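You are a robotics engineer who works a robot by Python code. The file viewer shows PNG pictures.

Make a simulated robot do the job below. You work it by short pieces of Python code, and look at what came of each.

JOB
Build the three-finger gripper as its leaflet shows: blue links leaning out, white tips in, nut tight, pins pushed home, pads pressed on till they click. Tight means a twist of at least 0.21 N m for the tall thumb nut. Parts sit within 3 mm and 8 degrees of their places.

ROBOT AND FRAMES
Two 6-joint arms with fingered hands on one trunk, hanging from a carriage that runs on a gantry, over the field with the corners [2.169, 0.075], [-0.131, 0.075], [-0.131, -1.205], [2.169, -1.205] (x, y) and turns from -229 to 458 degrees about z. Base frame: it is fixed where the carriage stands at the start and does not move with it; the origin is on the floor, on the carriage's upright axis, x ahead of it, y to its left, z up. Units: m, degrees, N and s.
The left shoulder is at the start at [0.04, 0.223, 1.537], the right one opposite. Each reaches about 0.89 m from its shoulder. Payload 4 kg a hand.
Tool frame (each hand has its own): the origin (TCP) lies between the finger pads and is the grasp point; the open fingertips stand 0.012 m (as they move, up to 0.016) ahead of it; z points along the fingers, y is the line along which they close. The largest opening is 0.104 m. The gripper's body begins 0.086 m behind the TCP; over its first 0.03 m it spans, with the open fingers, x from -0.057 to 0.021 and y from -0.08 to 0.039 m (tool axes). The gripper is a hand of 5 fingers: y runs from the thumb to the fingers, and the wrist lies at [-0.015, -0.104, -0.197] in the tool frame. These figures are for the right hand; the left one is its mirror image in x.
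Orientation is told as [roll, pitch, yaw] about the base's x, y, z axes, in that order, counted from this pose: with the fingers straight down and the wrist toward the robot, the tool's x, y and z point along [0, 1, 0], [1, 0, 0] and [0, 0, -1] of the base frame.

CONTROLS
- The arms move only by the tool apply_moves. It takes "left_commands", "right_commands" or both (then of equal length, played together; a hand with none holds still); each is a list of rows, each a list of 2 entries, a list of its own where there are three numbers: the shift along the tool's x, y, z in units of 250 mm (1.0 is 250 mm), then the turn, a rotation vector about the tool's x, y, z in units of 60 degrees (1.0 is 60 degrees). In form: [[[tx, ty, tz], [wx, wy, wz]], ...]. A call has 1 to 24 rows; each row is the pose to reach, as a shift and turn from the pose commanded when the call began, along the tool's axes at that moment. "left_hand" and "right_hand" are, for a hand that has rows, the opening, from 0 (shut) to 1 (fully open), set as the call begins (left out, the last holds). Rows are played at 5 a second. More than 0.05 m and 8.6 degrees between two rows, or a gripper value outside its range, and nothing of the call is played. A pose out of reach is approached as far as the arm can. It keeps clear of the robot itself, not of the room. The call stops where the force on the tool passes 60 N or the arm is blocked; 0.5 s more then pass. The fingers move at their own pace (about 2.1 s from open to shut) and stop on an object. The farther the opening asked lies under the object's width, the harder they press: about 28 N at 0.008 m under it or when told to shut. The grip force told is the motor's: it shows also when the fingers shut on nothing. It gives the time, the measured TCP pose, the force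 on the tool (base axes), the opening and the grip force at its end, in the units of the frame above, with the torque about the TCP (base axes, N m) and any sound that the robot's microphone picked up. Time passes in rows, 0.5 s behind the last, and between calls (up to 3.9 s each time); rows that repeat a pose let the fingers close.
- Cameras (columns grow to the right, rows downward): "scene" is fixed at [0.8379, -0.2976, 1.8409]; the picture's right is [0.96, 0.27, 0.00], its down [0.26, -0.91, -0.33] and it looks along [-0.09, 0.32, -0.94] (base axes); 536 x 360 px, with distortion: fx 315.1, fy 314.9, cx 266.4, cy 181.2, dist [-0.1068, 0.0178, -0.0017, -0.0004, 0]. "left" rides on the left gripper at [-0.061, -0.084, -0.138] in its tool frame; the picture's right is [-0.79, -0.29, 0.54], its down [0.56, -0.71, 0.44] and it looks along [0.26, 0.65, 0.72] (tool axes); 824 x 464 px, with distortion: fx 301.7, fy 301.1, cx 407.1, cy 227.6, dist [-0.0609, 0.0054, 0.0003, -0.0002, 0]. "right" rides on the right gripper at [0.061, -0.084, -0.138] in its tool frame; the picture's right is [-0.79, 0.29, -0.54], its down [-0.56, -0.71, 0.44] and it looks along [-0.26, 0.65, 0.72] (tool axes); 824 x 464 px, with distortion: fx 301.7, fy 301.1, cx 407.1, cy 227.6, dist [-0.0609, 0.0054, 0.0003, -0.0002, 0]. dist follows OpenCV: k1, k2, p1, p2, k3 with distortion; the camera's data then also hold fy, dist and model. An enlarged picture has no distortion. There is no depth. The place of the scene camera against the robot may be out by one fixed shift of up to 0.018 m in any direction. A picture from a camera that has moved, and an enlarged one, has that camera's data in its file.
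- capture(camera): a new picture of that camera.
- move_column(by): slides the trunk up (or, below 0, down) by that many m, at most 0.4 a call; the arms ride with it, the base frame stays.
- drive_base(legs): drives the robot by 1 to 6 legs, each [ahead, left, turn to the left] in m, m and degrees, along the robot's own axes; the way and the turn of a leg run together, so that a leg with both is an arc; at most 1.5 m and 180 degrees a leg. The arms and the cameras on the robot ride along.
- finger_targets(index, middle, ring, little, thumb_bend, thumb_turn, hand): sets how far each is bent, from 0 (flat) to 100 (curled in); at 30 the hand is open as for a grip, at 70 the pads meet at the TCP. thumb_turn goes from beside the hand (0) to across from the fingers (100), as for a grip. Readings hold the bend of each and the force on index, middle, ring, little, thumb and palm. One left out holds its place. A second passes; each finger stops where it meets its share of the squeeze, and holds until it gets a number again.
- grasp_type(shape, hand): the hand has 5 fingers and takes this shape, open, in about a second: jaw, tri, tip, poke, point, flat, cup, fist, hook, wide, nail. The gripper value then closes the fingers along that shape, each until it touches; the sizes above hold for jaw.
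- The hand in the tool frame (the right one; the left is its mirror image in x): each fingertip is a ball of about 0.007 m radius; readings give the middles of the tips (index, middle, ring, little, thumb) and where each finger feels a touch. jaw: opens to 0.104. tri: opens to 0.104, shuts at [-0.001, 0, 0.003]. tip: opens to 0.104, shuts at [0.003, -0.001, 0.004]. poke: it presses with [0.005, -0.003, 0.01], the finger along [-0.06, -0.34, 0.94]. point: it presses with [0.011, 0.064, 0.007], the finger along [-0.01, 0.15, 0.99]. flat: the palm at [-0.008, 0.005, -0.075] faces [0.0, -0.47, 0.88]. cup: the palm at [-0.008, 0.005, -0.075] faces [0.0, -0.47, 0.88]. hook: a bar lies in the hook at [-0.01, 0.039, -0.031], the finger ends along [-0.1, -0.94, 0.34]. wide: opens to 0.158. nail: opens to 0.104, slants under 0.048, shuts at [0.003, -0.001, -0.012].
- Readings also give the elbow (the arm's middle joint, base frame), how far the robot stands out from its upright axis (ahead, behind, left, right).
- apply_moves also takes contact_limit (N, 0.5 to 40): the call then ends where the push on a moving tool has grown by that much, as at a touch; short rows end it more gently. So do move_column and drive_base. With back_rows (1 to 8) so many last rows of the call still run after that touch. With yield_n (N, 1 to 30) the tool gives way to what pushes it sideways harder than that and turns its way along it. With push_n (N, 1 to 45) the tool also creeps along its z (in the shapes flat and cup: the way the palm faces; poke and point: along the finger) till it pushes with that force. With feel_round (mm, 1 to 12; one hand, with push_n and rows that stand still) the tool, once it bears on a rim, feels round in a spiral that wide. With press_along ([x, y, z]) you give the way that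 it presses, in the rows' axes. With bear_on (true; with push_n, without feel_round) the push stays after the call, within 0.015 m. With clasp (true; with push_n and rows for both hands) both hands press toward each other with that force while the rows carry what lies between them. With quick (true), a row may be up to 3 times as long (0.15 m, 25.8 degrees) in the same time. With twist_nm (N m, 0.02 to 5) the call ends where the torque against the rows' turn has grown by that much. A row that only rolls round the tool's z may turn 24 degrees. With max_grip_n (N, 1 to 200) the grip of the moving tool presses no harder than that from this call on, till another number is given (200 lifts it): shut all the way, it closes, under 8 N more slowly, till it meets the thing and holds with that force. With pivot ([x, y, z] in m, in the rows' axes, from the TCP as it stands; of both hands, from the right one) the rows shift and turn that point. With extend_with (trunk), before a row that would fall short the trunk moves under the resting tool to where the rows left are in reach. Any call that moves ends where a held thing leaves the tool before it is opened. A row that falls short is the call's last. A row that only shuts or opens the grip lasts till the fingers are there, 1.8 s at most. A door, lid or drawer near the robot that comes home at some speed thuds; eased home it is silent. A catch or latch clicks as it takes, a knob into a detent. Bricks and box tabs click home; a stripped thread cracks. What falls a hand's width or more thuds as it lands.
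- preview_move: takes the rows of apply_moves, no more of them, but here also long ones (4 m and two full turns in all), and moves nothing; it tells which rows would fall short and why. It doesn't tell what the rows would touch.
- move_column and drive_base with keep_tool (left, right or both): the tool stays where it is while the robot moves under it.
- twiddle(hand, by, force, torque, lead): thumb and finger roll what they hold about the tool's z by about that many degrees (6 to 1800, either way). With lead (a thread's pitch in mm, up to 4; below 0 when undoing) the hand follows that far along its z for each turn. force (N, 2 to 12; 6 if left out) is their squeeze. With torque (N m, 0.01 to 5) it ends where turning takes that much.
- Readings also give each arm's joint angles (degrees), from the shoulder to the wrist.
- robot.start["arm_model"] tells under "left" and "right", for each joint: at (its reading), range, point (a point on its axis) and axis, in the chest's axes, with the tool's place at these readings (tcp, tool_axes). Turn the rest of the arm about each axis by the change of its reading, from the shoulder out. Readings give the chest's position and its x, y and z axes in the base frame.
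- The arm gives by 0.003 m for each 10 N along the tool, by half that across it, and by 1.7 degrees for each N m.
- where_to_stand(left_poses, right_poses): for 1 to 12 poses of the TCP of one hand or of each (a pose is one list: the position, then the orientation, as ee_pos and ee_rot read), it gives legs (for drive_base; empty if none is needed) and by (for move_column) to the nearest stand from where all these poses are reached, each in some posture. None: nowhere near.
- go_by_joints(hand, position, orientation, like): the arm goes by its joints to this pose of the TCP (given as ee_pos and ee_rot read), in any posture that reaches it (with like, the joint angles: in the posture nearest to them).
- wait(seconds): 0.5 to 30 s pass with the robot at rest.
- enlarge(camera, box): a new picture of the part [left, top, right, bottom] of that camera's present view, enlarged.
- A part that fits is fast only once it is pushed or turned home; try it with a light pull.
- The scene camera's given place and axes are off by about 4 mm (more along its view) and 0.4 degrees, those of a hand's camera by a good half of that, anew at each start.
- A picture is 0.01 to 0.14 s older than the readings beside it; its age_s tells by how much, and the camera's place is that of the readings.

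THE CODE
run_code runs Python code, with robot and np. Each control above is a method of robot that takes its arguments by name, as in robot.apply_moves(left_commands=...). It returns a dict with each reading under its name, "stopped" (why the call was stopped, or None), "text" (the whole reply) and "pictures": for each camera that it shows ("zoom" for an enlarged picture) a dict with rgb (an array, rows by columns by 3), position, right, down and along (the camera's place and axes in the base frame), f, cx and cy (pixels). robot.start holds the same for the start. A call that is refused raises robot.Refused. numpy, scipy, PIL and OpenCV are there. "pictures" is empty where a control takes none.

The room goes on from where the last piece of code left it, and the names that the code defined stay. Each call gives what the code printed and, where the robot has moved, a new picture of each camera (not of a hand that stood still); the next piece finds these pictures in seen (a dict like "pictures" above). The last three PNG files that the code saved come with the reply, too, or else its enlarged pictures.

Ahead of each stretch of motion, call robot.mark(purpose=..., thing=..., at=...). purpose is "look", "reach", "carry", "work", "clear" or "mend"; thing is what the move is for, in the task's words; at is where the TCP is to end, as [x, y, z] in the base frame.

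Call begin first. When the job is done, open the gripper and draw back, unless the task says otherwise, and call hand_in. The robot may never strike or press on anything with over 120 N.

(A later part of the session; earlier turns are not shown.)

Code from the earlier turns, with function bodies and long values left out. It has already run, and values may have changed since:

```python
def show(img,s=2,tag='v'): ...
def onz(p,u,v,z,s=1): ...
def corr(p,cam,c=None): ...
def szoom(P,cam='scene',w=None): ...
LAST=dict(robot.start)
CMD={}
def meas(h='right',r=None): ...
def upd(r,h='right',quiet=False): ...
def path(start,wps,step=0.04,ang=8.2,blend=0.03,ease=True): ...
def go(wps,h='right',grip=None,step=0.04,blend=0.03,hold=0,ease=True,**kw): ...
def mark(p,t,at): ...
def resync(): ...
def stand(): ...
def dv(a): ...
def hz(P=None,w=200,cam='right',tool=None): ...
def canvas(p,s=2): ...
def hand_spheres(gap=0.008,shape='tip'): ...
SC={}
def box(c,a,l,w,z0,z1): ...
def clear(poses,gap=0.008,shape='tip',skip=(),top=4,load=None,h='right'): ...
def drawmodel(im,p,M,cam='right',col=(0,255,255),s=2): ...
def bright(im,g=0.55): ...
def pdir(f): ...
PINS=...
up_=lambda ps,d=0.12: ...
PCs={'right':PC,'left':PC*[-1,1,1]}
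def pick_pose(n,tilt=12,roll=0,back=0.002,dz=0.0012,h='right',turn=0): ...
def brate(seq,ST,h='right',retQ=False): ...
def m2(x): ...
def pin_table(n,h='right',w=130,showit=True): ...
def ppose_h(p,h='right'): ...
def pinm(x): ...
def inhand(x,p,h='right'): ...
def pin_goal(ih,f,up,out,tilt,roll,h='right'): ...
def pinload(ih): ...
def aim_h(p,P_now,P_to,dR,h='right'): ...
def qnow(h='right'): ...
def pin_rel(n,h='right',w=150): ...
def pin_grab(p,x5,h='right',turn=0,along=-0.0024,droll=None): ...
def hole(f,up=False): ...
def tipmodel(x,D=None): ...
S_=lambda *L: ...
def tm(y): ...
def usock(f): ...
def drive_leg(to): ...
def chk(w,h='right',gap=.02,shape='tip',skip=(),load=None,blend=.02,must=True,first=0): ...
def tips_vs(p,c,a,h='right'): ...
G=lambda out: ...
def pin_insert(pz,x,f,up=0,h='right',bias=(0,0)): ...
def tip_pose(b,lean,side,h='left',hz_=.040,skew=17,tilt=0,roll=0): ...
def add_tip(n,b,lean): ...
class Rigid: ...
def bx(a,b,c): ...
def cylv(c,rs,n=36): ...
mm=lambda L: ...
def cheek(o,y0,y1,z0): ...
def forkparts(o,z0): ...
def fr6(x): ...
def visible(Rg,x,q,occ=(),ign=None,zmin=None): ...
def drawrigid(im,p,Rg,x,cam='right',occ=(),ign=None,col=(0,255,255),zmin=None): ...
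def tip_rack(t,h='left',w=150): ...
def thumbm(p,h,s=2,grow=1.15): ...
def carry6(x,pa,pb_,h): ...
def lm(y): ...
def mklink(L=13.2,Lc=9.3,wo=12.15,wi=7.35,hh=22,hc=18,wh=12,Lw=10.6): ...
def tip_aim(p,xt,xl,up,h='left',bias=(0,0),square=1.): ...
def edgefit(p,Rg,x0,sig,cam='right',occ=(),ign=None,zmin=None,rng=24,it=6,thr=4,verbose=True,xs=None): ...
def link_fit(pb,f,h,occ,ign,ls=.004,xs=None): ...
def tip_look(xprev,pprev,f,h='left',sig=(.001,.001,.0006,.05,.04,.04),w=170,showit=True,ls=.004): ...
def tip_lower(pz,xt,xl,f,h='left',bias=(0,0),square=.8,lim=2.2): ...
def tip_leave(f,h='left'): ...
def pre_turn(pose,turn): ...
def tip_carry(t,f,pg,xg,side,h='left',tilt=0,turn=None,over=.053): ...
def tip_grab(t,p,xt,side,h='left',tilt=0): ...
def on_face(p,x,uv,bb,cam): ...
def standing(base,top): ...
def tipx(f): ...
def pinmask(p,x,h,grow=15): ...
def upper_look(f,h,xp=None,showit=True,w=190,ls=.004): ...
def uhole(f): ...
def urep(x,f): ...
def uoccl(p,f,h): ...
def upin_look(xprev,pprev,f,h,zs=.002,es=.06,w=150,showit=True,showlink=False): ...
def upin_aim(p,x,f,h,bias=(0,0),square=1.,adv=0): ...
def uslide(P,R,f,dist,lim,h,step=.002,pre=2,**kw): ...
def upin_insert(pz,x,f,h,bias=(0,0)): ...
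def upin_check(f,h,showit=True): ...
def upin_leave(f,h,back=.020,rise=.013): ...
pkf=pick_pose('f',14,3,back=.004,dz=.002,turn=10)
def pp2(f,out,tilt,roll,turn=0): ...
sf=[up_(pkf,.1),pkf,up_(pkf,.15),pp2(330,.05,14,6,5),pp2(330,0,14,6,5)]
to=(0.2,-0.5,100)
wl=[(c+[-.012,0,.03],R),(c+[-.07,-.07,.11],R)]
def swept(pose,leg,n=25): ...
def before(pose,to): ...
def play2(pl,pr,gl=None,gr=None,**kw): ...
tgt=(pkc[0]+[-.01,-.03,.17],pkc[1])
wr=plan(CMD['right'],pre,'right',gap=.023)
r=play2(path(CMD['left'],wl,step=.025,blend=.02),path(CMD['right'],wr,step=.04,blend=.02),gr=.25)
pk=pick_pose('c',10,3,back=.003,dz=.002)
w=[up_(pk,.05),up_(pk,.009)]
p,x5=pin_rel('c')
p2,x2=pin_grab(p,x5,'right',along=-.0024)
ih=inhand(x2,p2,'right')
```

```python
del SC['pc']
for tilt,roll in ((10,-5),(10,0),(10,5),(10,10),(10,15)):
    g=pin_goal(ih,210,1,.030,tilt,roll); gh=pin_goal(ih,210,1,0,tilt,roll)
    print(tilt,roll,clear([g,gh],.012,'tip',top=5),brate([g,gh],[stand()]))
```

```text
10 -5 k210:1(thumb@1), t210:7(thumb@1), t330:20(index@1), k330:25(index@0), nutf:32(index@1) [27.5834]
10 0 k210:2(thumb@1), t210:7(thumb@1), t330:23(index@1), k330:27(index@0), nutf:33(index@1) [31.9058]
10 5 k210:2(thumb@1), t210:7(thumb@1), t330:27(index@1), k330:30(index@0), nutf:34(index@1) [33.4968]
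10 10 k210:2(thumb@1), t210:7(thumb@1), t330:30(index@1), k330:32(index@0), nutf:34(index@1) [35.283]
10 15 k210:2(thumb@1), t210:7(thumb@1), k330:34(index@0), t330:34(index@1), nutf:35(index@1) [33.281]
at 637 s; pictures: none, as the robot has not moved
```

```python
g=pin_goal(ih,210,1,.029,10,6); c,R=CMD['right']; b=(g[0]-.016*pdir(210)+[0,0,.002],g[1]); a=(c+[.008,-.008,.05],R)
w=[a,b,g]; chk(w,gap=.012,load=pinload(ih),first=1)
mark('carry','pin',g[0]); go(w,hold=4,step=.03,blend=.02)
pz,x=upin_look(x2,p2,210,'right',showlink=True)
```

```text
ik ok min|j5| 65 maxstep 7 end [-23  38 106  -6 -80 111] | 5 rows; k210:5(load@4), t210:10(load@4), plate:32(load@2), table:33(load@0) ; every row is in reach
t=639.2 pos [0.6903, -0.0841, 0.9854] rot [11.2, -2.0, 9.7] F [-0.7, -1.5, 0.1] M [-0.02, -0.02, 0.01] gap 0.0126 grip 2.4 ff [2.1, 0.1, 0.0, 0.0, 2.1, 0.0] | stop: None | right joints allow a turn about the tool's z of: [70.0, -70.0]
fits 1.00 0.96; hole off [0.  0.8 0.4] link yaw 0.4 | tip in fork: out -0.26 cw 0.03 up 0.24 yaw 0.6 lean out -0.1 cw -0.1
pts 191 in tool [ 0.0038 -0.0011  0.0068] [ 0.901 -0.395  0.18 ] thumb [-0.0011, -0.0133, 0.0014]
tip along -20.69 out 2.42 up -0.96 | head along -51.17 out -0.29 up -0.48 | dir out 5.1 up -0.9 short of home 31.9
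at 639 s; pictures: scene, right, v200.png, v201.png
```

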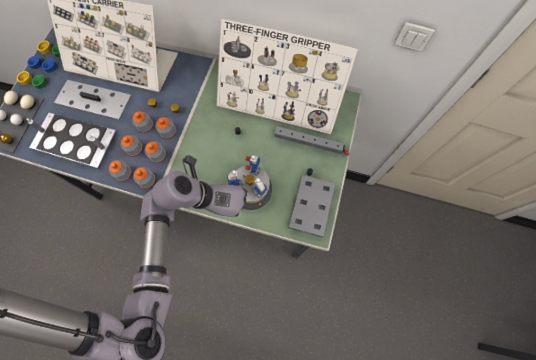

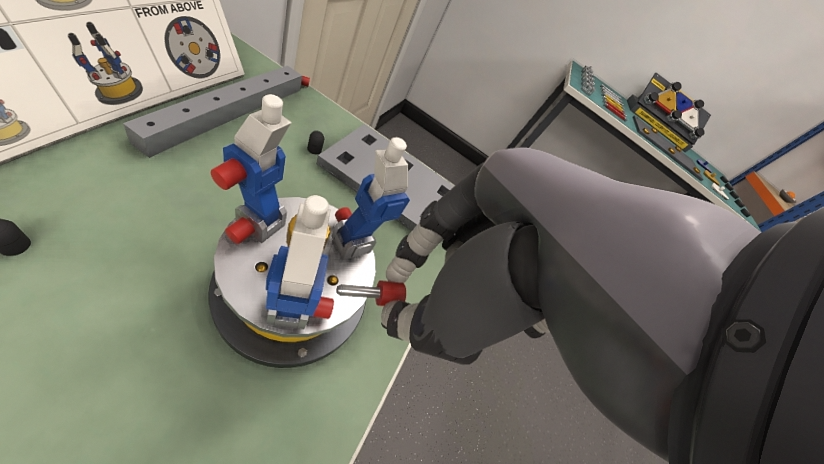

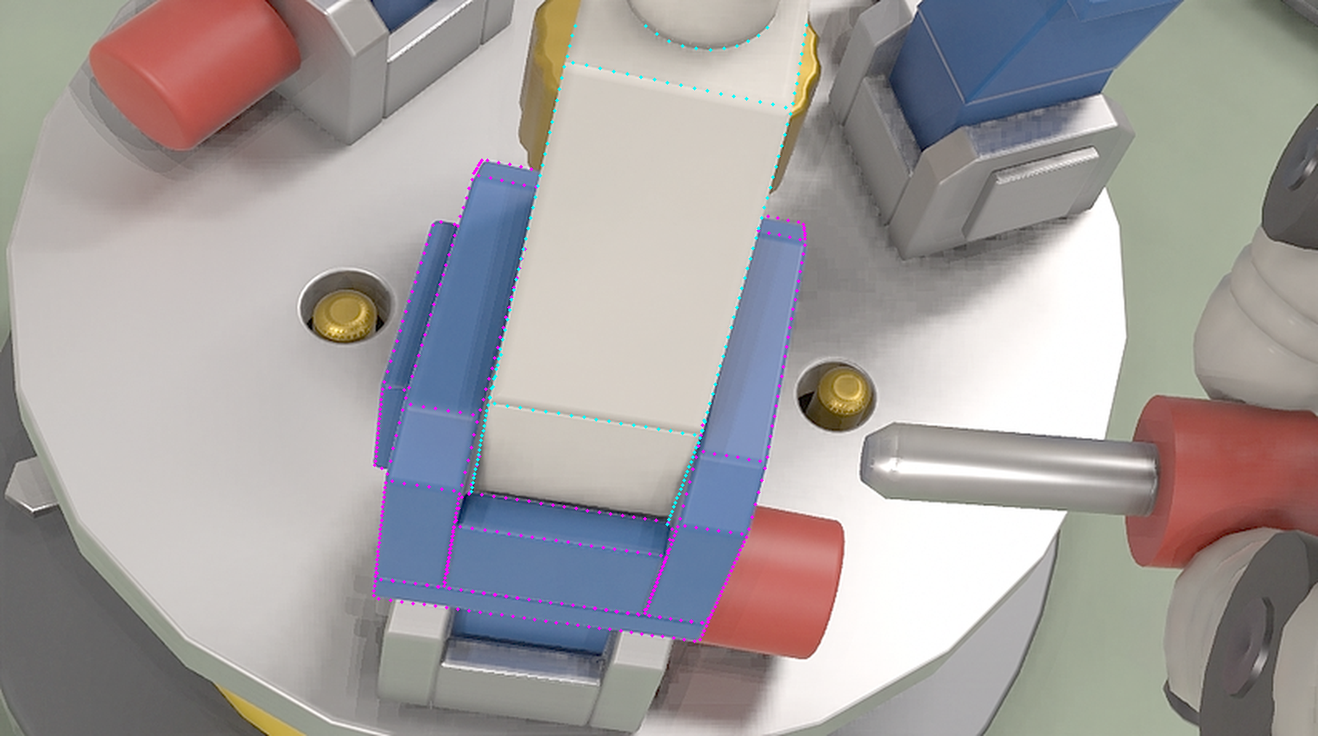

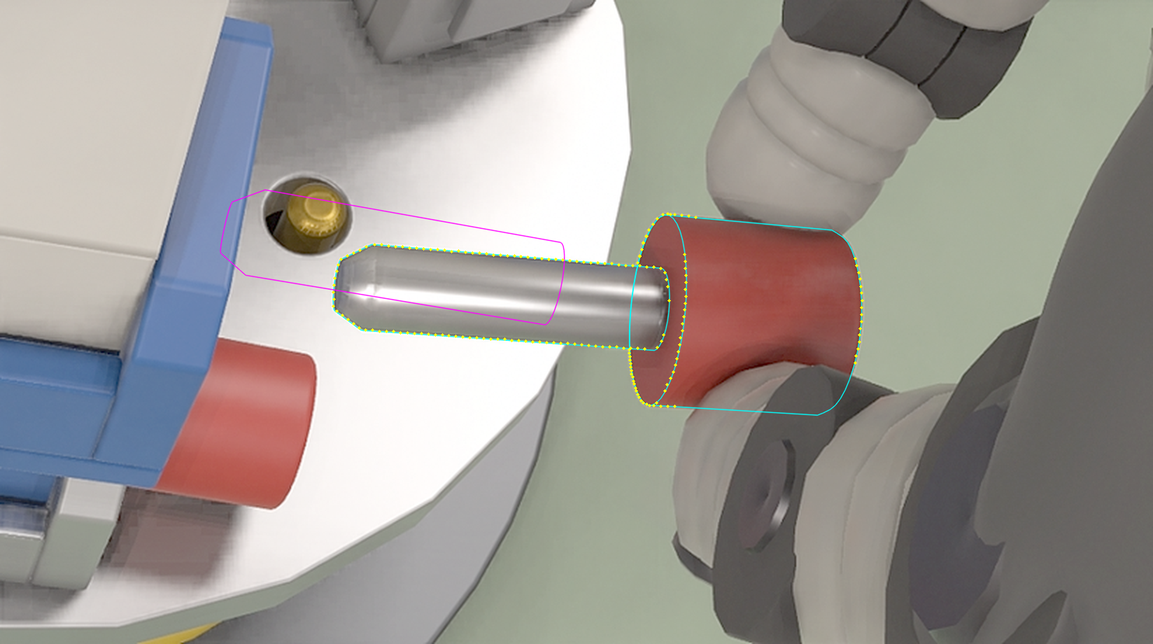

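```python
P,R=upin_aim(pz,x,210,'right',bias=(0.0002,0),adv=.0057); mark('carry','pin',P)
go([(P,R)],step=.004,hold=4)
pz,x=upin_look(x,pz,210,'right')
```

```text
t=640.7 pos [0.6874, -0.0807, 0.9843] rot [11.8, -1.8, 4.5] F [-0.7, 1.0, -0.7] M [-0.02, -0.02, -0.04] gap 0.0133 grip 2.9 ff [2.1, 0.1, 0.0, 0.1, 2.1, 0.1] | stop: None | right joints allow a turn about the tool's z of: [70.0, -70.0]
fits 0.99 0.96; hole off [-0.8  1.3  0.1] link yaw 0.1 | tip in fork: out -0.25 cw -0.07 up 0.24 yaw 0.8 lean out -0.0 cw 0.1
pts 183 in tool [ 0.0045 -0.0011  0.0068] [ 0.925 -0.335  0.178] thumb [0.0001, -0.0126, 0.002]
tip along -15.27 out -1.61 up -0.92 | head along -45.81 out 0.34 up -0.94 | dir out -3.6 up 0.0 short of home 26.5
at 641 s; pictures: scene, right, v202.png
```

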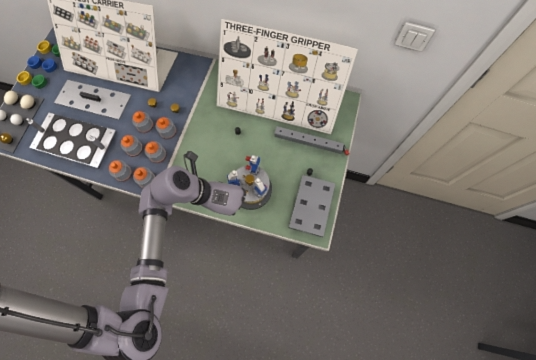

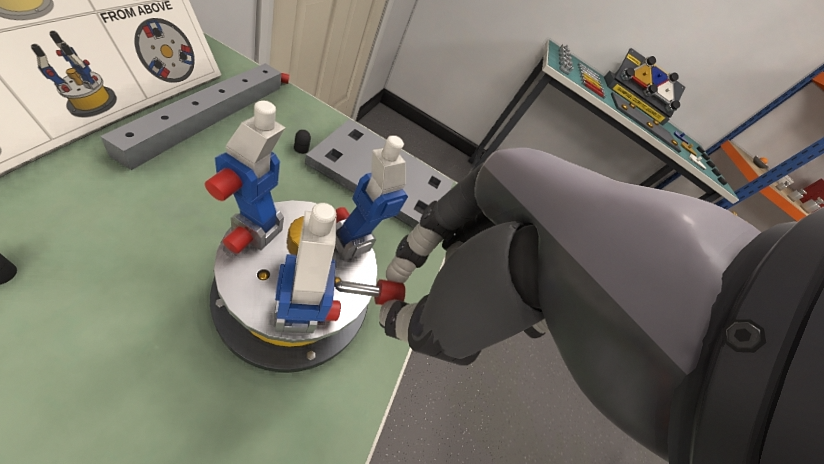

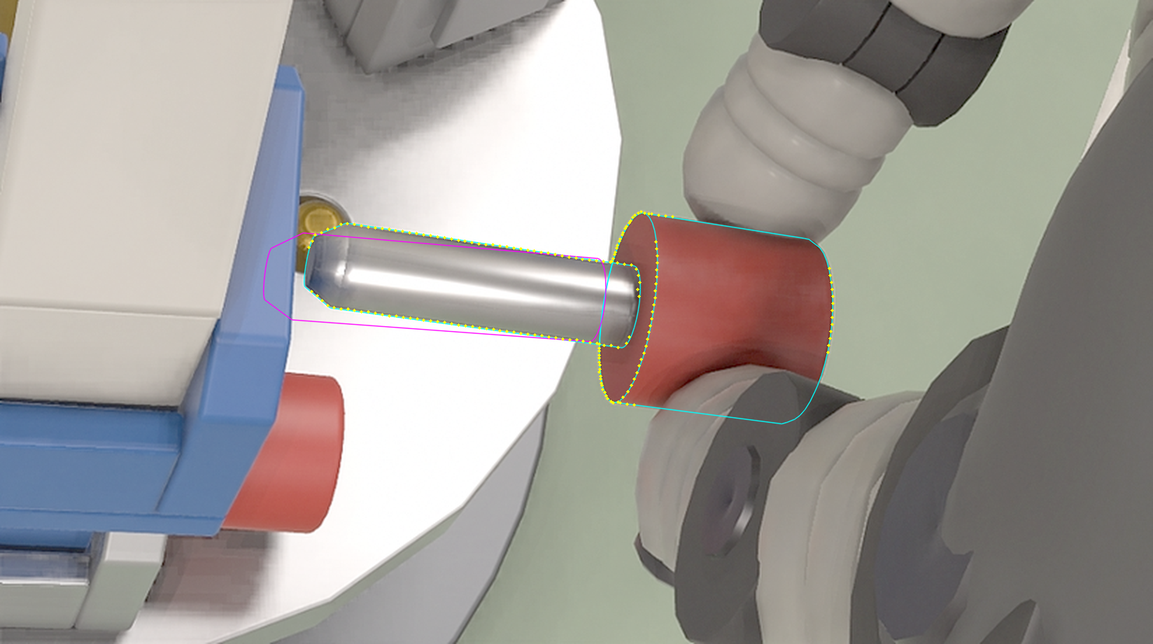

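```python
P,R=upin_aim(pz,x,210,'right',bias=(-.0002,0),adv=.0012,square=.6); mark('carry','pin',P)
go([(P,R)],step=.002,hold=4)
pz,x=upin_look(x,pz,210,'right')
```

```text
t=641.8 pos [0.6853, -0.0791, 0.9848] rot [11.8, -1.9, 6.7] F [-0.5, 0.2, 0.5] M [0.02, -0.02, 0.0] gap 0.0133 grip 3.6 ff [2.1, 0.0, 0.1, 0.0, 2.1, 0.0] | stop: None | right joints allow a turn about the tool's z of: [70.0, -70.0]
fits 0.99 0.94; hole off [-0.1  0.4 -0.1] link yaw 0.4 | tip in fork: out -0.31 cw -0.13 up 0.13 yaw 0.8 lean out -0.1 cw 0.1
pts 173 in tool [ 0.0045 -0.0012  0.0066] [ 0.925 -0.335  0.178] thumb [0.0001, -0.0126, 0.002]
tip along -13.33 out 0.16 up 0.04 | head along -43.91 out 1.09 up 0.06 | dir out -1.7 up -0.0 short of home 24.6
at 642 s; pictures: scene, v203.png
```

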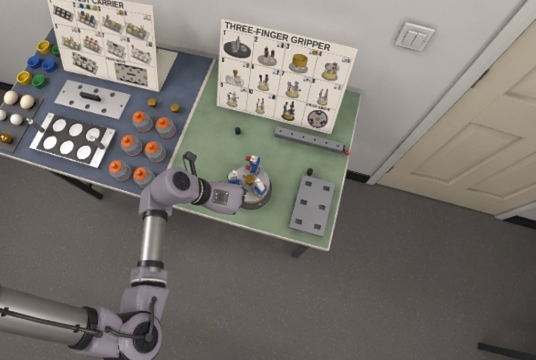

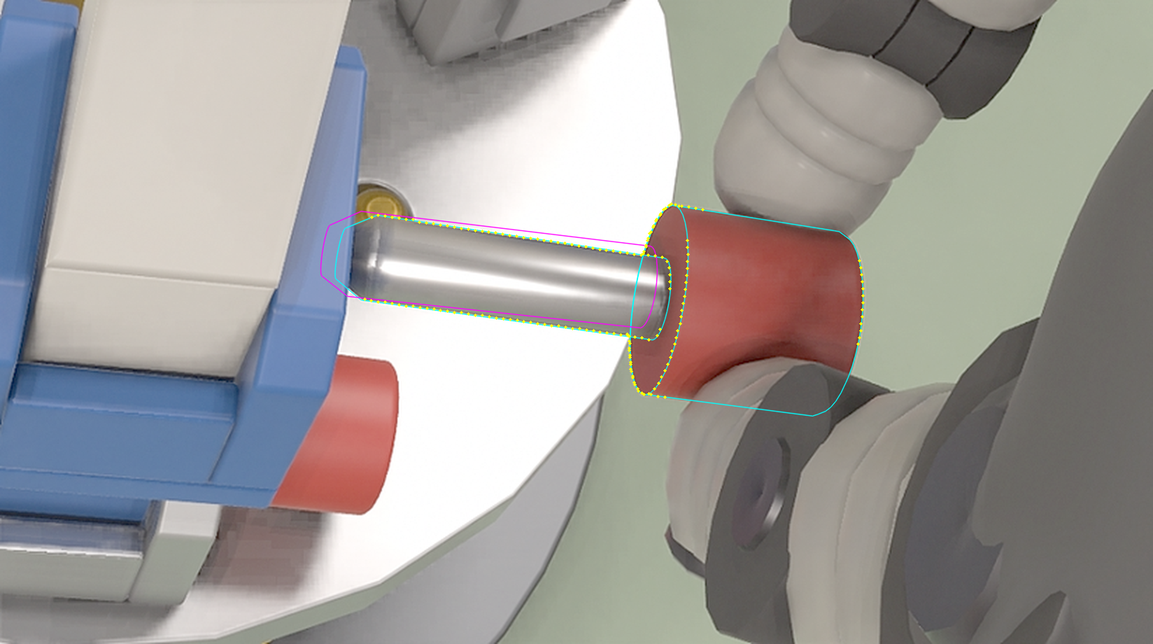

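```python
ok=upin_insert(pz,x,210,'right',bias=(0,.0002)); print(ok)
pz,x=upin_look(x,pz,210,'right')
```

```text
t=644.0 pos [0.6806, -0.0681, 0.9851] rot [11.8, -1.9, 7.9] F [-0.2, -0.5, 0.8] M [0.01, 0.03, 0.02] gap 0.0133 grip 2.5 ff [2.1, 0.0, 0.0, 0.0, 2.1, 0.0] | stop: None | right joints allow a turn about the tool's z of: [70.0, -70.0]
moved 11.9 F along -0.3 out 0.4 up 0.8
t=646.3 pos [0.6734, -0.0528, 0.9855] rot [11.8, -1.9, 7.9] F [1.2, -2.3, 0.5] M [-0.01, -0.01, 0.02] gap 0.0112 grip 5.2 ff [2.6, 0.0, 0.0, 0.0, 3.1, 0.1] | stop: None | right joints allow a turn about the tool's z of: [60.0, -80.0]
moved 16.9 F along -2.6 out 0.0 up 0.5
True
fits 0.95 0.98; hole off [-0.4  1.7  0. ] link yaw 0.3 | tip in fork: out 0.17 cw -0.01 up 0.07 yaw 0.0 lean out -0.6 cw 0.9
pts 0 in tool [ 0.0045 -0.0012  0.0066] [ 0.925 -0.335  0.178] thumb [-0.0006, -0.0114, 0.0019]
tip along 13.19 out 0.47 up 0.88 | head along -17.41 out 0.69 up 0.70 | dir out -0.4 up 0.3 short of home -1.9
at 646 s; pictures: scene, right, v204.png
```

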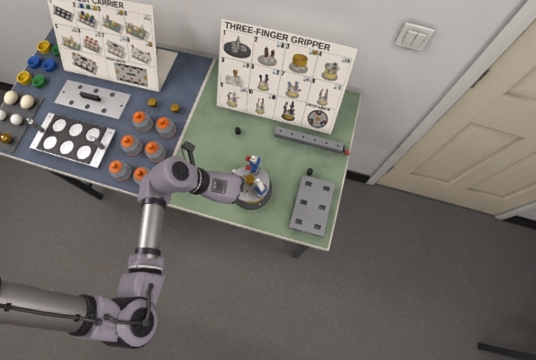

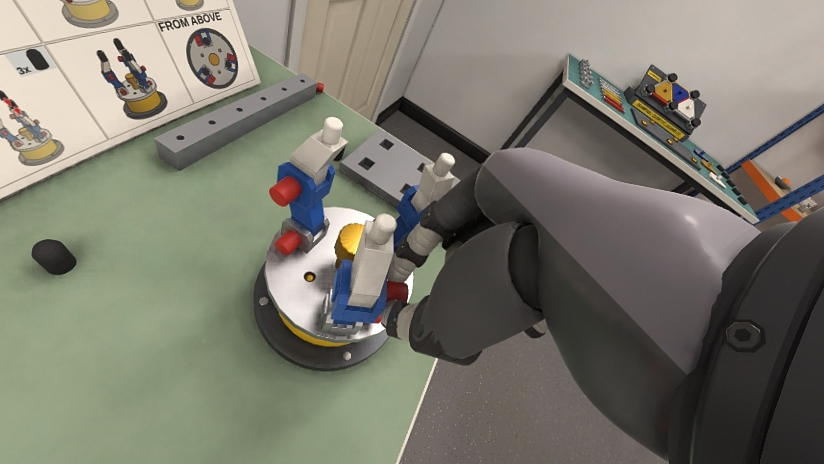

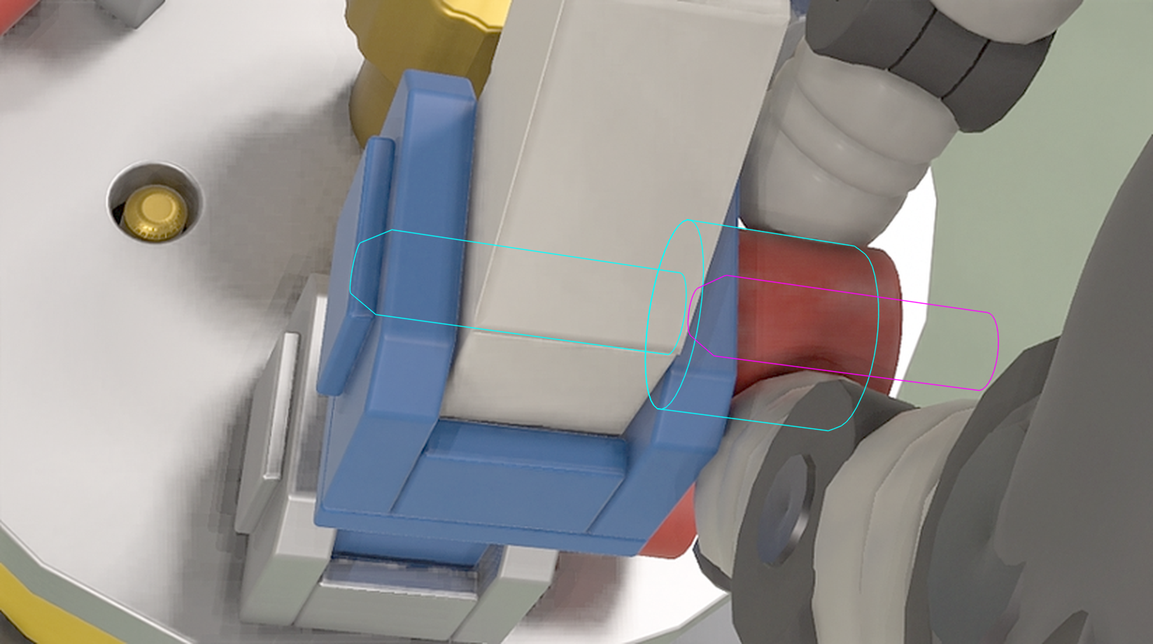

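```python
upin_leave(210,'right')
```

```text
t=647.8 pos [0.6721, -0.0527, 0.9854] rot [11.8, -1.8, 7.8] F [-0.1, 0.5, 0.2] M [0.01, -0.02, -0.03] gap 0.0223 grip 0.0 ff [0.1, 0.0, 0.1, 0.0, 0.1, 0.0] | stop: None | right joints allow a turn about the tool's z of: [60.0, -80.0]
t=649.1 pos [0.6812, -0.0701, 0.9973] rot [11.8, -1.8, 7.8] F [-0.1, 0.0, 0.2] M [-0.02, 0.01, 0.0] gap 0.0207 grip 0.0 ff [0.1, 0.0, 0.0, 0.0, 0.0, 0.0] | stop: None | right joints allow a turn about the tool's z of: [60.0, -70.0]
fits 1.00 0.98; hole off [-1.9 -0.3  0.3] link yaw 0.0 | tip in fork: out -0.15 cw 0.03 up 0.15 yaw 0.5 lean out -0.1 cw -0.2
at 649 s; pictures: scene, right, v205.png
```

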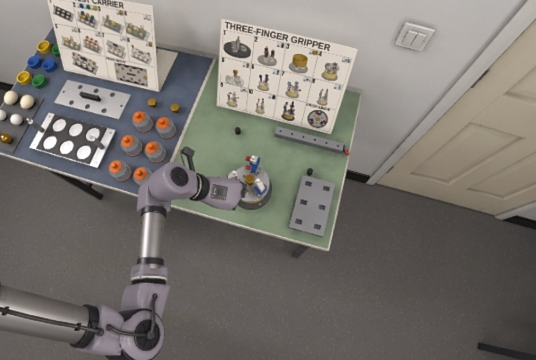

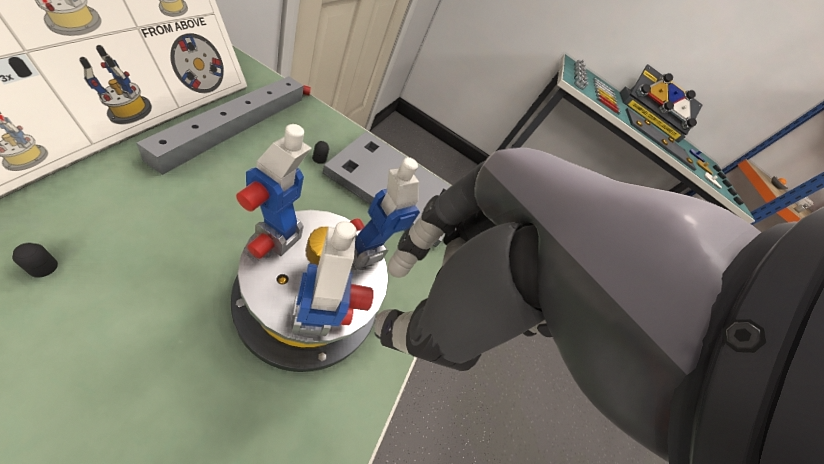

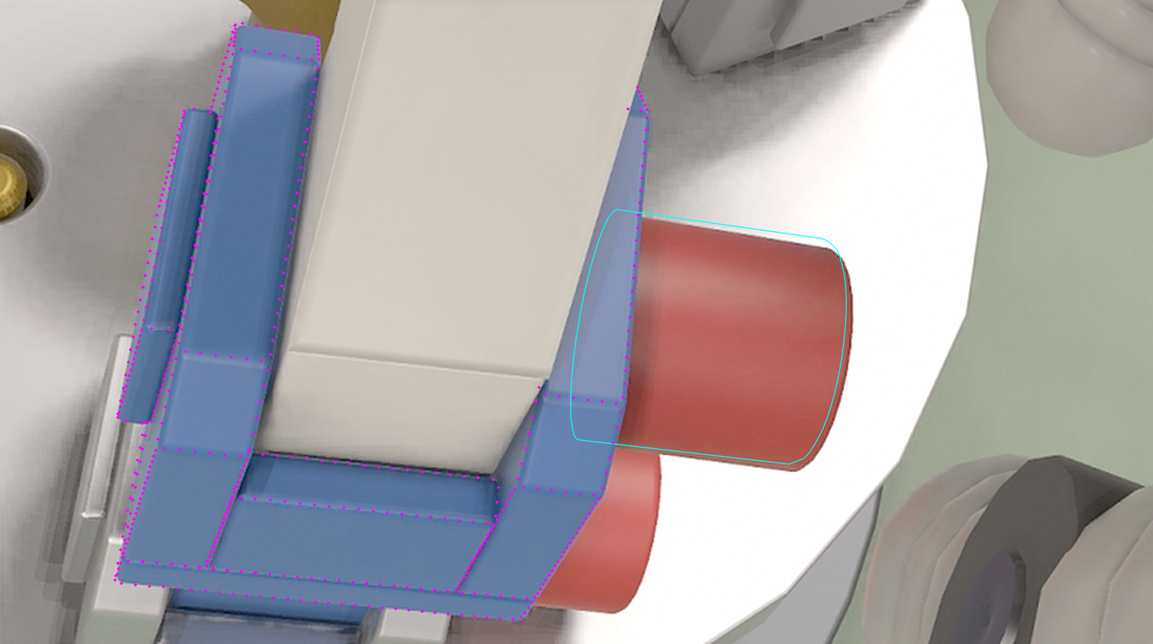

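```python
to=(0.55,-0.425,104); leg=drive_leg(to); print(leg, brate(sf,[(*to,1.4736)]))
tgt=(pkf[0]+[0,-.06,.235],pkf[1]); pre=before(tgt,to); print(pre[0])
c,R=CMD['right']; w=[(c+[.006,-.012,.045],R),(c+[.004,-.005,.095],R),pre]
chk(w,gap=.021,first=1)
sr=swept(pre,leg); print(clear(sr,.018),sr[-1][0]); sl=swept(CMD['left'],leg); print(clear(sl,.02,h='left'),sl[-1][0])
```

```text
[-0.0024391221984808404, -0.36281467232460046, 4.299999999999997] [23.1394]
[0.6761 0.0293 1.0963]
ik ok min|j5| 85 maxstep 17 end [ -6  47 108  11 -85  98] | 6 rows; U210:27(thumb@0), t210:28(thumb@0), k210:31(thumb@0), t330:37(index@0) ; every row is in reach
t90:57(thumb@3), t210:74(thumb@0), t330:89(curled@1), k90:96(thumb@3) [0.9908 0.136  1.0963]
nbr:223(index@25), table:250(index@25), domes:304(thumb@25), pad3:411(thumb@25) [ 0.0778 -0.1861  1.1098]
at 649 s; pictures: scene
```

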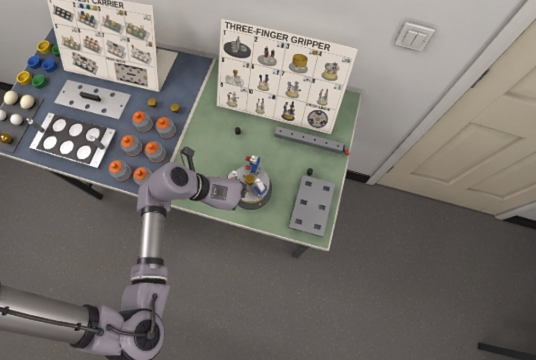

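```python
mark('clear','pin',pre[0]); r=go(w,grip=.165,step=.03,blend=.02)
if not r['stopped']:
    mark('reach','pin',tgt[0]); upd(robot.drive_base(legs=[drive_leg(to)]),'right'); resync(); print(stand())
    q=hz(P=[.975,.21,.857],w=137); show(q,1.3)
```

```text
t=650.5 pos [0.6843, -0.0713, 1.0853] rot [12.2, -1.8, 8.6] F [-0.1, -0.9, -0.3] M [0.0, -0.02, 0.04] gap 0.0162 grip 0.1 ff [0.0, 0.0, 0.1, 0.0, 0.0, 0.0] | stop: None | right hand out of reach, approached as far as the arm can: row 4 (row 4: the arm can't take that pose from this posture; short by 0.008 m and 0.0 degrees) / right joints allow a turn about the tool's z of: [10.0, 0.0]
  ended 101.5 mm from aim
t=652.9 pos [1.007, 0.0358, 1.0843] rot [12.2, -1.6, 12.8] F [0.0, 1.1, -0.7] M [-0.01, -0.03, -0.01] gap 0.0163 grip 0.0 ff [0.0, 0.1, 0.0, 0.0, 0.0, 0.0] | stop: None | 
(0.5511, -0.4224, 104.2, 1.4733)
at 653 s; pictures: scene, right, left, v206.png
```

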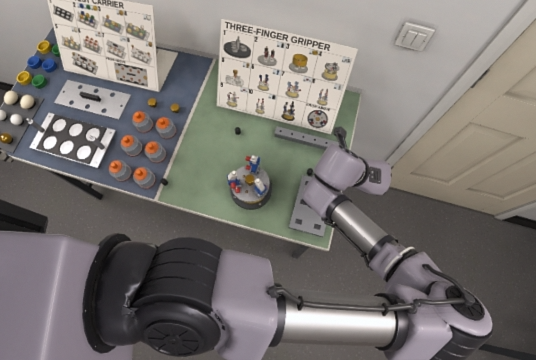

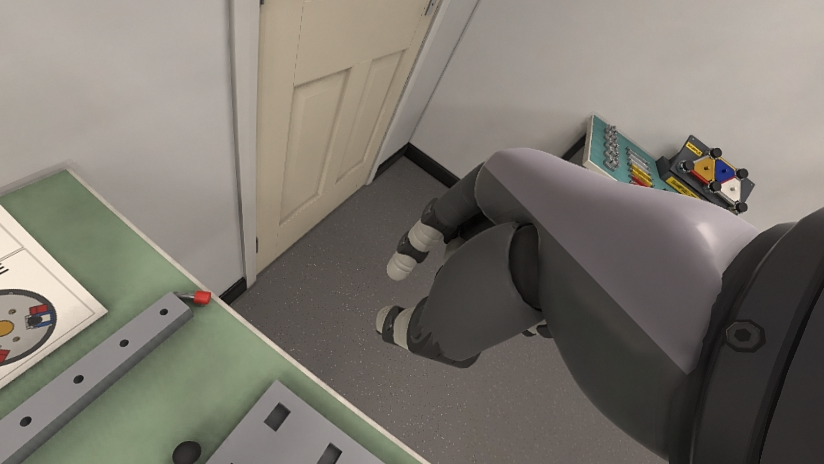

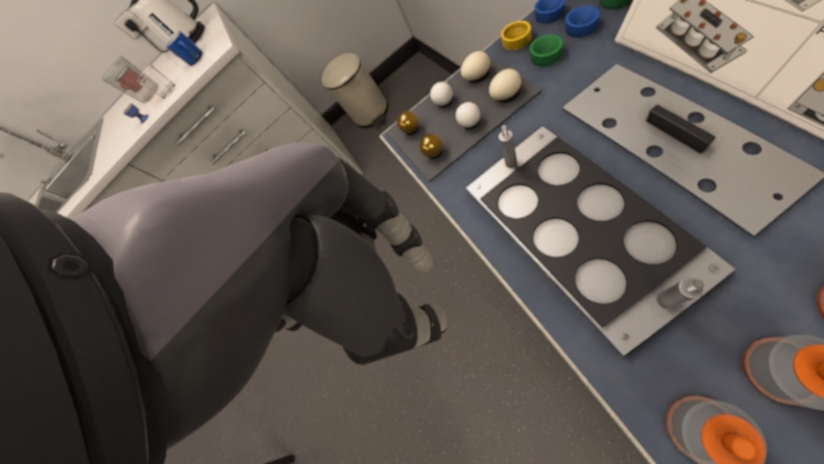

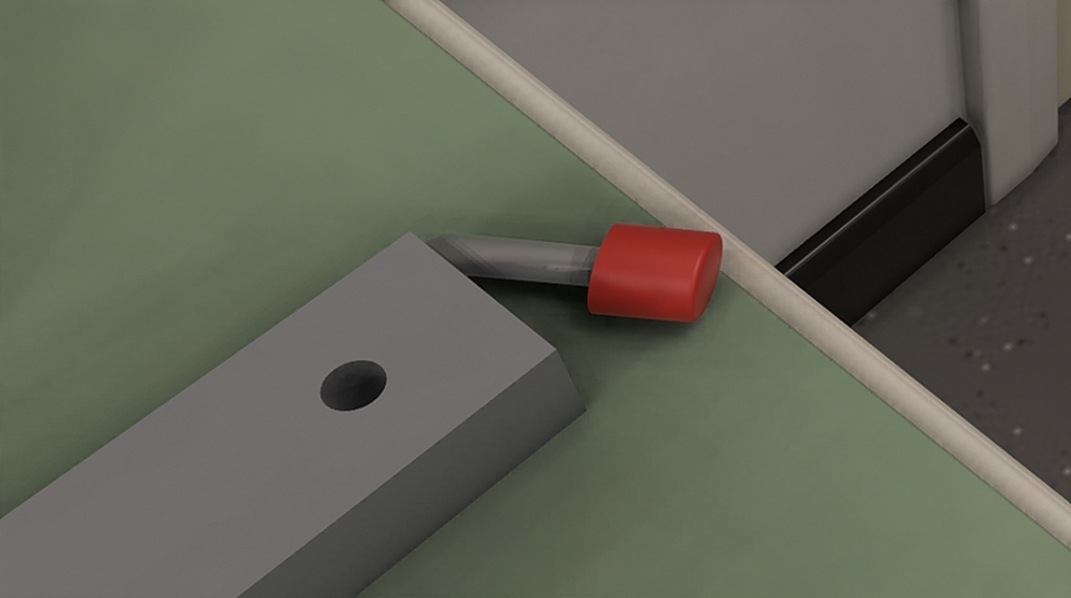

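```python
qc=corr(q,'right'); s=1.3
print('corner top',onz(qc,555/s,350/s,.876),'bottom',onz(qc,586/s,410/s,.85),'far top',onz(qc,411/s,232/s,.876))
print('edge',onz(qc,780/s,272/s,.85),onz(qc,600/s,145/s,.85))
p,x=pin_table('f','right',110,showit=False)
show(szoom([.709,-.01,.95],w=90),1.2); print(qnow('right'))
```

```text
corner top [0.9662 0.1944 0.876 ] bottom [0.9664 0.1946 0.85  ] far top [0.9664 0.2221 0.876 ]
edge [0.9973 0.1922 0.85  ] [0.9954 0.2284 0.85  ]
sil [0.9851 0.2022 2.159 ] 318
fit [0.9852 0.2022 2.1514] rms 0.49 sd(mm|mrad) [0.02 0.02 1.61]
pin f [0.9852 0.2022] 123.3
[-40.6  75.2 123.9  17.7 -84.2 142.4]
at 653 s; pictures: v207.png
```

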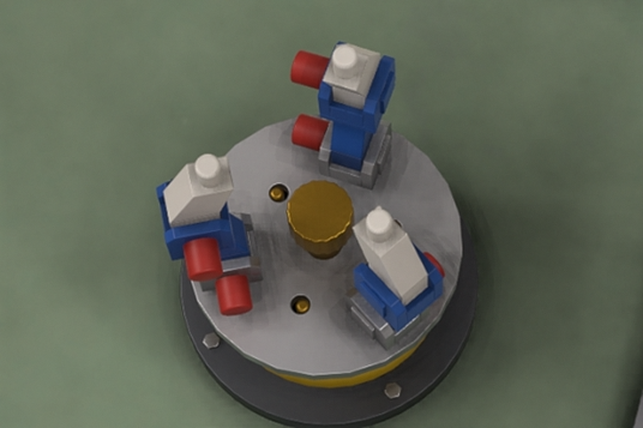

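```python
T_=np.array(LAST['right_fingertips']); print(T_[[0,4]],np.linalg.norm(T_[0]-T_[4]))
print(hand_spheres(.0163,'tip')['thumb'][0],hand_spheres(.0163,'tip')['index'][0],hand_spheres(.02,'tip')['index'][0],PCs)
SC['holder']=[box([.8485,.2083],0,.2356,.028,.85,.876)]; PINS['f']=((.9852,.2022),123.3)
for gap in (.0163,.021):
  for tilt in (10,16):
    for turn in (0,5,10,14):
        pk=pick_pose('f',tilt,3,back=.003,dz=.002,turn=turn); HS=hand_spheres(gap,'tip'); W=np.array([pk[0]+pk[1]@HS[k][0,:3] for k in ('index','thumb')])-np.r_[PINS['f'][0],.857]
        print(gap,tilt,turn,clear([up_(pk,.05),pk],gap,'tip',skip=('pf','table'),top=1),np.round(np.c_[W@dv(123.3),W@dv(213.3),W[:,2]]*1000,1).tolist())
```

```text
[[ 0.0078  0.0156  0.0038]
 [ 0.0004 -0.0165  0.0022]] 0.03298075196231887
[-0.001  -0.0159  0.003   0.0078] [0.0065 0.0141 0.004  0.007 ] [0.0067 0.0159 0.004  0.007 ] {'right': array([ 0.0034, -0.0012,  0.0033]), 'left': array([-0.0034, -0.0012,  0.0033])}
0.0163 10 0 holder:-3(thumb@1) [[-5.2, -15.5, 1.7], [-2.2, 15.3, 1.6]]
0.0163 10 5 holder:-1(thumb@1) [[-3.8, -15.6, 1.7], [-3.5, 15.3, 1.6]]
0.0163 10 10 holder:1(thumb@1) [[-2.5, -15.6, 1.7], [-4.8, 15.2, 1.6]]
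0.0163 10 14 holder:2(thumb@1) [[-1.4, -15.5, 1.7], [-5.9, 15.1, 1.6]]
0.0163 16 0 holder:-2(thumb@1) [[-5.0, -15.5, 1.5], [-2.2, 15.3, 1.7]]
0.0163 16 5 holder:0(thumb@1) [[-3.7, -15.6, 1.5], [-3.6, 15.3, 1.7]]
0.0163 16 10 holder:2(thumb@1) [[-2.3, -15.6, 1.5], [-4.9, 15.2, 1.7]]
0.0163 16 14 holder:3(thumb@1) [[-1.2, -15.5, 1.5], [-6.0, 15.1, 1.7]]
0.021 10 0 holder:-3(thumb@1) [[-5.7, -17.8, 1.7], [-1.4, 17.5, 1.7]]
0.021 10 5 holder:-1(thumb@1) [[-4.2, -17.9, 1.7], [-2.9, 17.6, 1.7]]
0.021 10 10 holder:0(thumb@1) [[-2.6, -18.0, 1.7], [-4.5, 17.5, 1.7]]
0.021 10 14 holder:2(thumb@1) [[-1.4, -17.9, 1.7], [-5.7, 17.4, 1.7]]
0.021 16 0 holder:-3(thumb@1) [[-5.6, -17.8, 1.5], [-1.5, 17.5, 1.8]]
0.021 16 5 holder:-1(thumb@1) [[-4.0, -17.9, 1.5], [-3.0, 17.6, 1.8]]
0.021 16 10 holder:1(thumb@1) [[-2.5, -18.0, 1.5], [-4.5, 17.5, 1.8]]
0.021 16 14 holder:2(thumb@0) [[-1.2, -17.9, 1.5], [-5.7, 17.4, 1.8]]
at 653 s; pictures: none, as the robot has not moved
```

```python
pk=pick_pose('f',16,3,back=.0032,dz=.002,turn=10)
c,R=CMD['right']
w=[(c*.5+.5*up_(pk,.08)[0]+[0,0,-.02],slerp(R,pk[1],.6) if 'slerp' in globals() else pk[1]),up_(pk,.06),up_(pk,.029)]
chk(w,gap=.017)
mark('reach','pin',w[-1][0]); go(w,hold=1)
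p,x5=pin_rel('f'); im=canvas(bright(p['rgb'])) if False else canvas(p); drawmodel(im,p,pinm(x5)); show(im,.7)
```

```text
ik FAIL min|j5| 38 maxstep 17 end [-66 135  85  20 -39 172] | 8 rows; holder:8(thumb@8), pf:18(thumb@8), table:30(thumb@8), leaflet:85(thumb@8) ; every row is in reach
t=655.8 pos [0.9917, 0.1967, 0.8884] rot [15.8, 2.5, 23.9] F [-0.7, -0.1, -0.3] M [0.0, -0.01, 0.0] gap 0.0163 grip 0.1 ff [0.0, 0.0, 0.0, 0.0, 0.0, 0.1] | stop: None | right joints allow a turn about the tool's z of: [50.0, -50.0]
sil [0.9872 0.2029 2.1504] 4478
fit [0.9871 0.203  2.149 ] rms 0.53 sd(mm|mrad) [0.03 0.02 1.91]
pin f [0.9871 0.203 ] 123.1
fit [0.9866 0.2028 0.8583 2.1525 0.0048] rms 0.5 sd(mm|mrad) [0.13 0.05 0.35 1.86 2.72]
head [0.9866 0.2028 0.8583] dir 123.3 elev 0.3 in tool [-0.0016 -0.0003  0.0337] [ 0.948 -0.163  0.272]
index/thumb along,left,up (mm) [[-2.0, -17.1, 30.6], [-4.2, 15.7, 31.5]]
at 656 s; pictures: scene, right, v208.png
```

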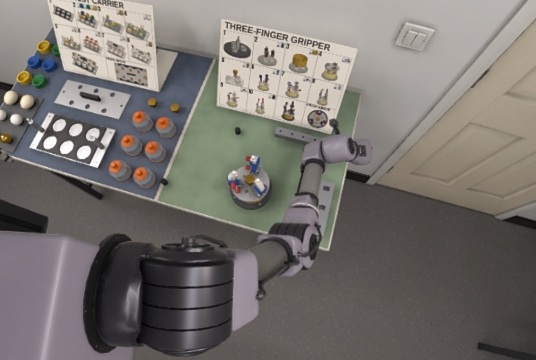

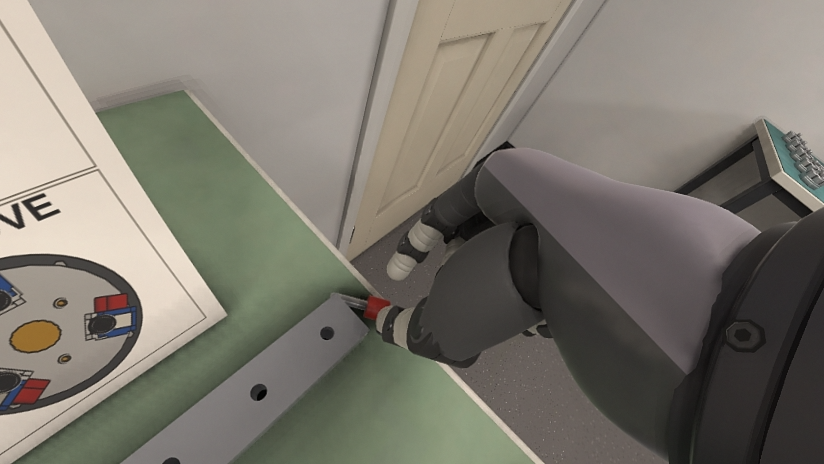

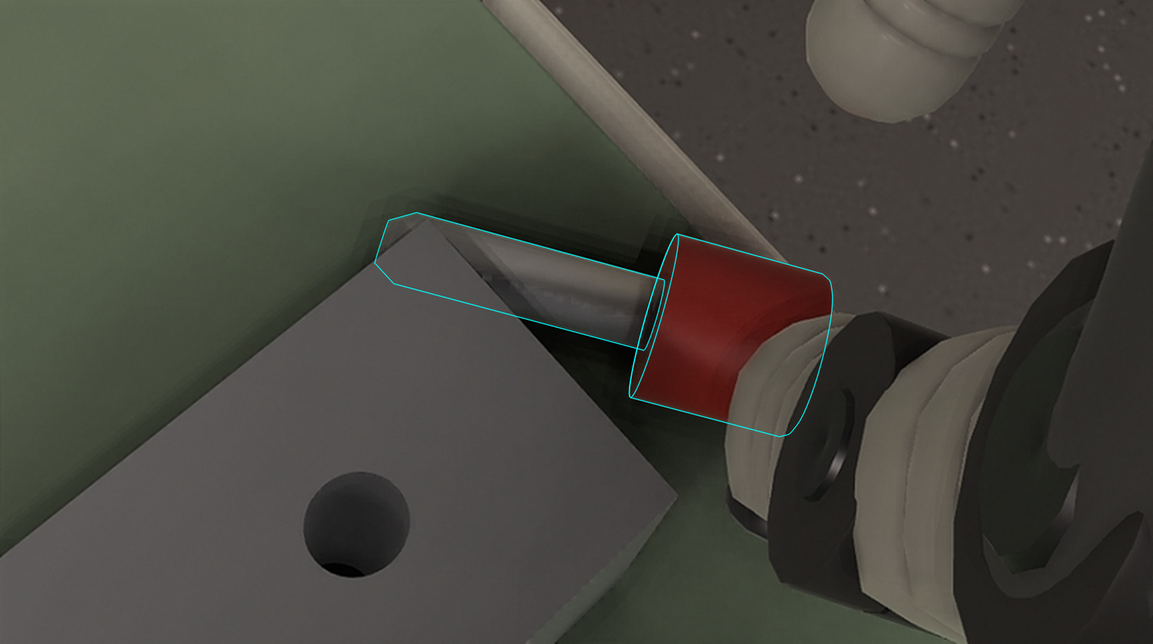

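```python
print(qnow('right'))
m=ppose_h(p); T_=np.array(LAST['right_fingertips'])[[0,4]]; Wd=m[0]+T_@m[1].T
P,R=aim_h(p,Wd.mean(0),x5[:3]-.0032*dv(123.3)-.0003*dv(213.3)+[0,0,.011],np.eye(3))
mark('reach','pin',P); r=go([(P,R)],step=.005,hold=1,contact_limit=2.5)
PINS['f']=(tuple(x5[:2]),123.3); p,x5=pin_rel('f'); im=canvas(p); drawmodel(im,p,pinm(x5)); show(im,.7)
```

```text
[ 12.8  23.6  55.3 -10.9 -48.3  90.5]
t=657.4 pos [0.9896, 0.197, 0.8689] rot [15.8, 2.6, 23.9] F [0.3, -0.7, -0.2] M [-0.01, -0.05, -0.01] gap 0.0163 grip 0.1 ff [0.1, 0.0, 0.1, 0.1, 0.1, 0.1] | stop: None | right joints allow a turn about the tool's z of: [40.0, -40.0]
sil [0.9857 0.203  2.1482] 2766
fit [0.9855 0.2029 2.1484] rms 0.46 sd(mm|mrad) [0.03 0.03 2.05]
pin f [0.9855 0.2029] 123.1
fit [0.9859 0.203  0.8561 2.1512 0.0045] rms 0.5 sd(mm|mrad) [0.13 0.05 0.3  1.88 2.52]
head [0.9859 0.203  0.8561] dir 123.3 elev 0.3 in tool [ 0.0037 -0.0011  0.0153] [ 0.948 -0.164  0.274]
index/thumb along,left,up (mm) [[-2.0, -17.1, 11.4], [-4.3, 15.8, 12.3]]
at 657 s; pictures: scene, right, v209.png
```

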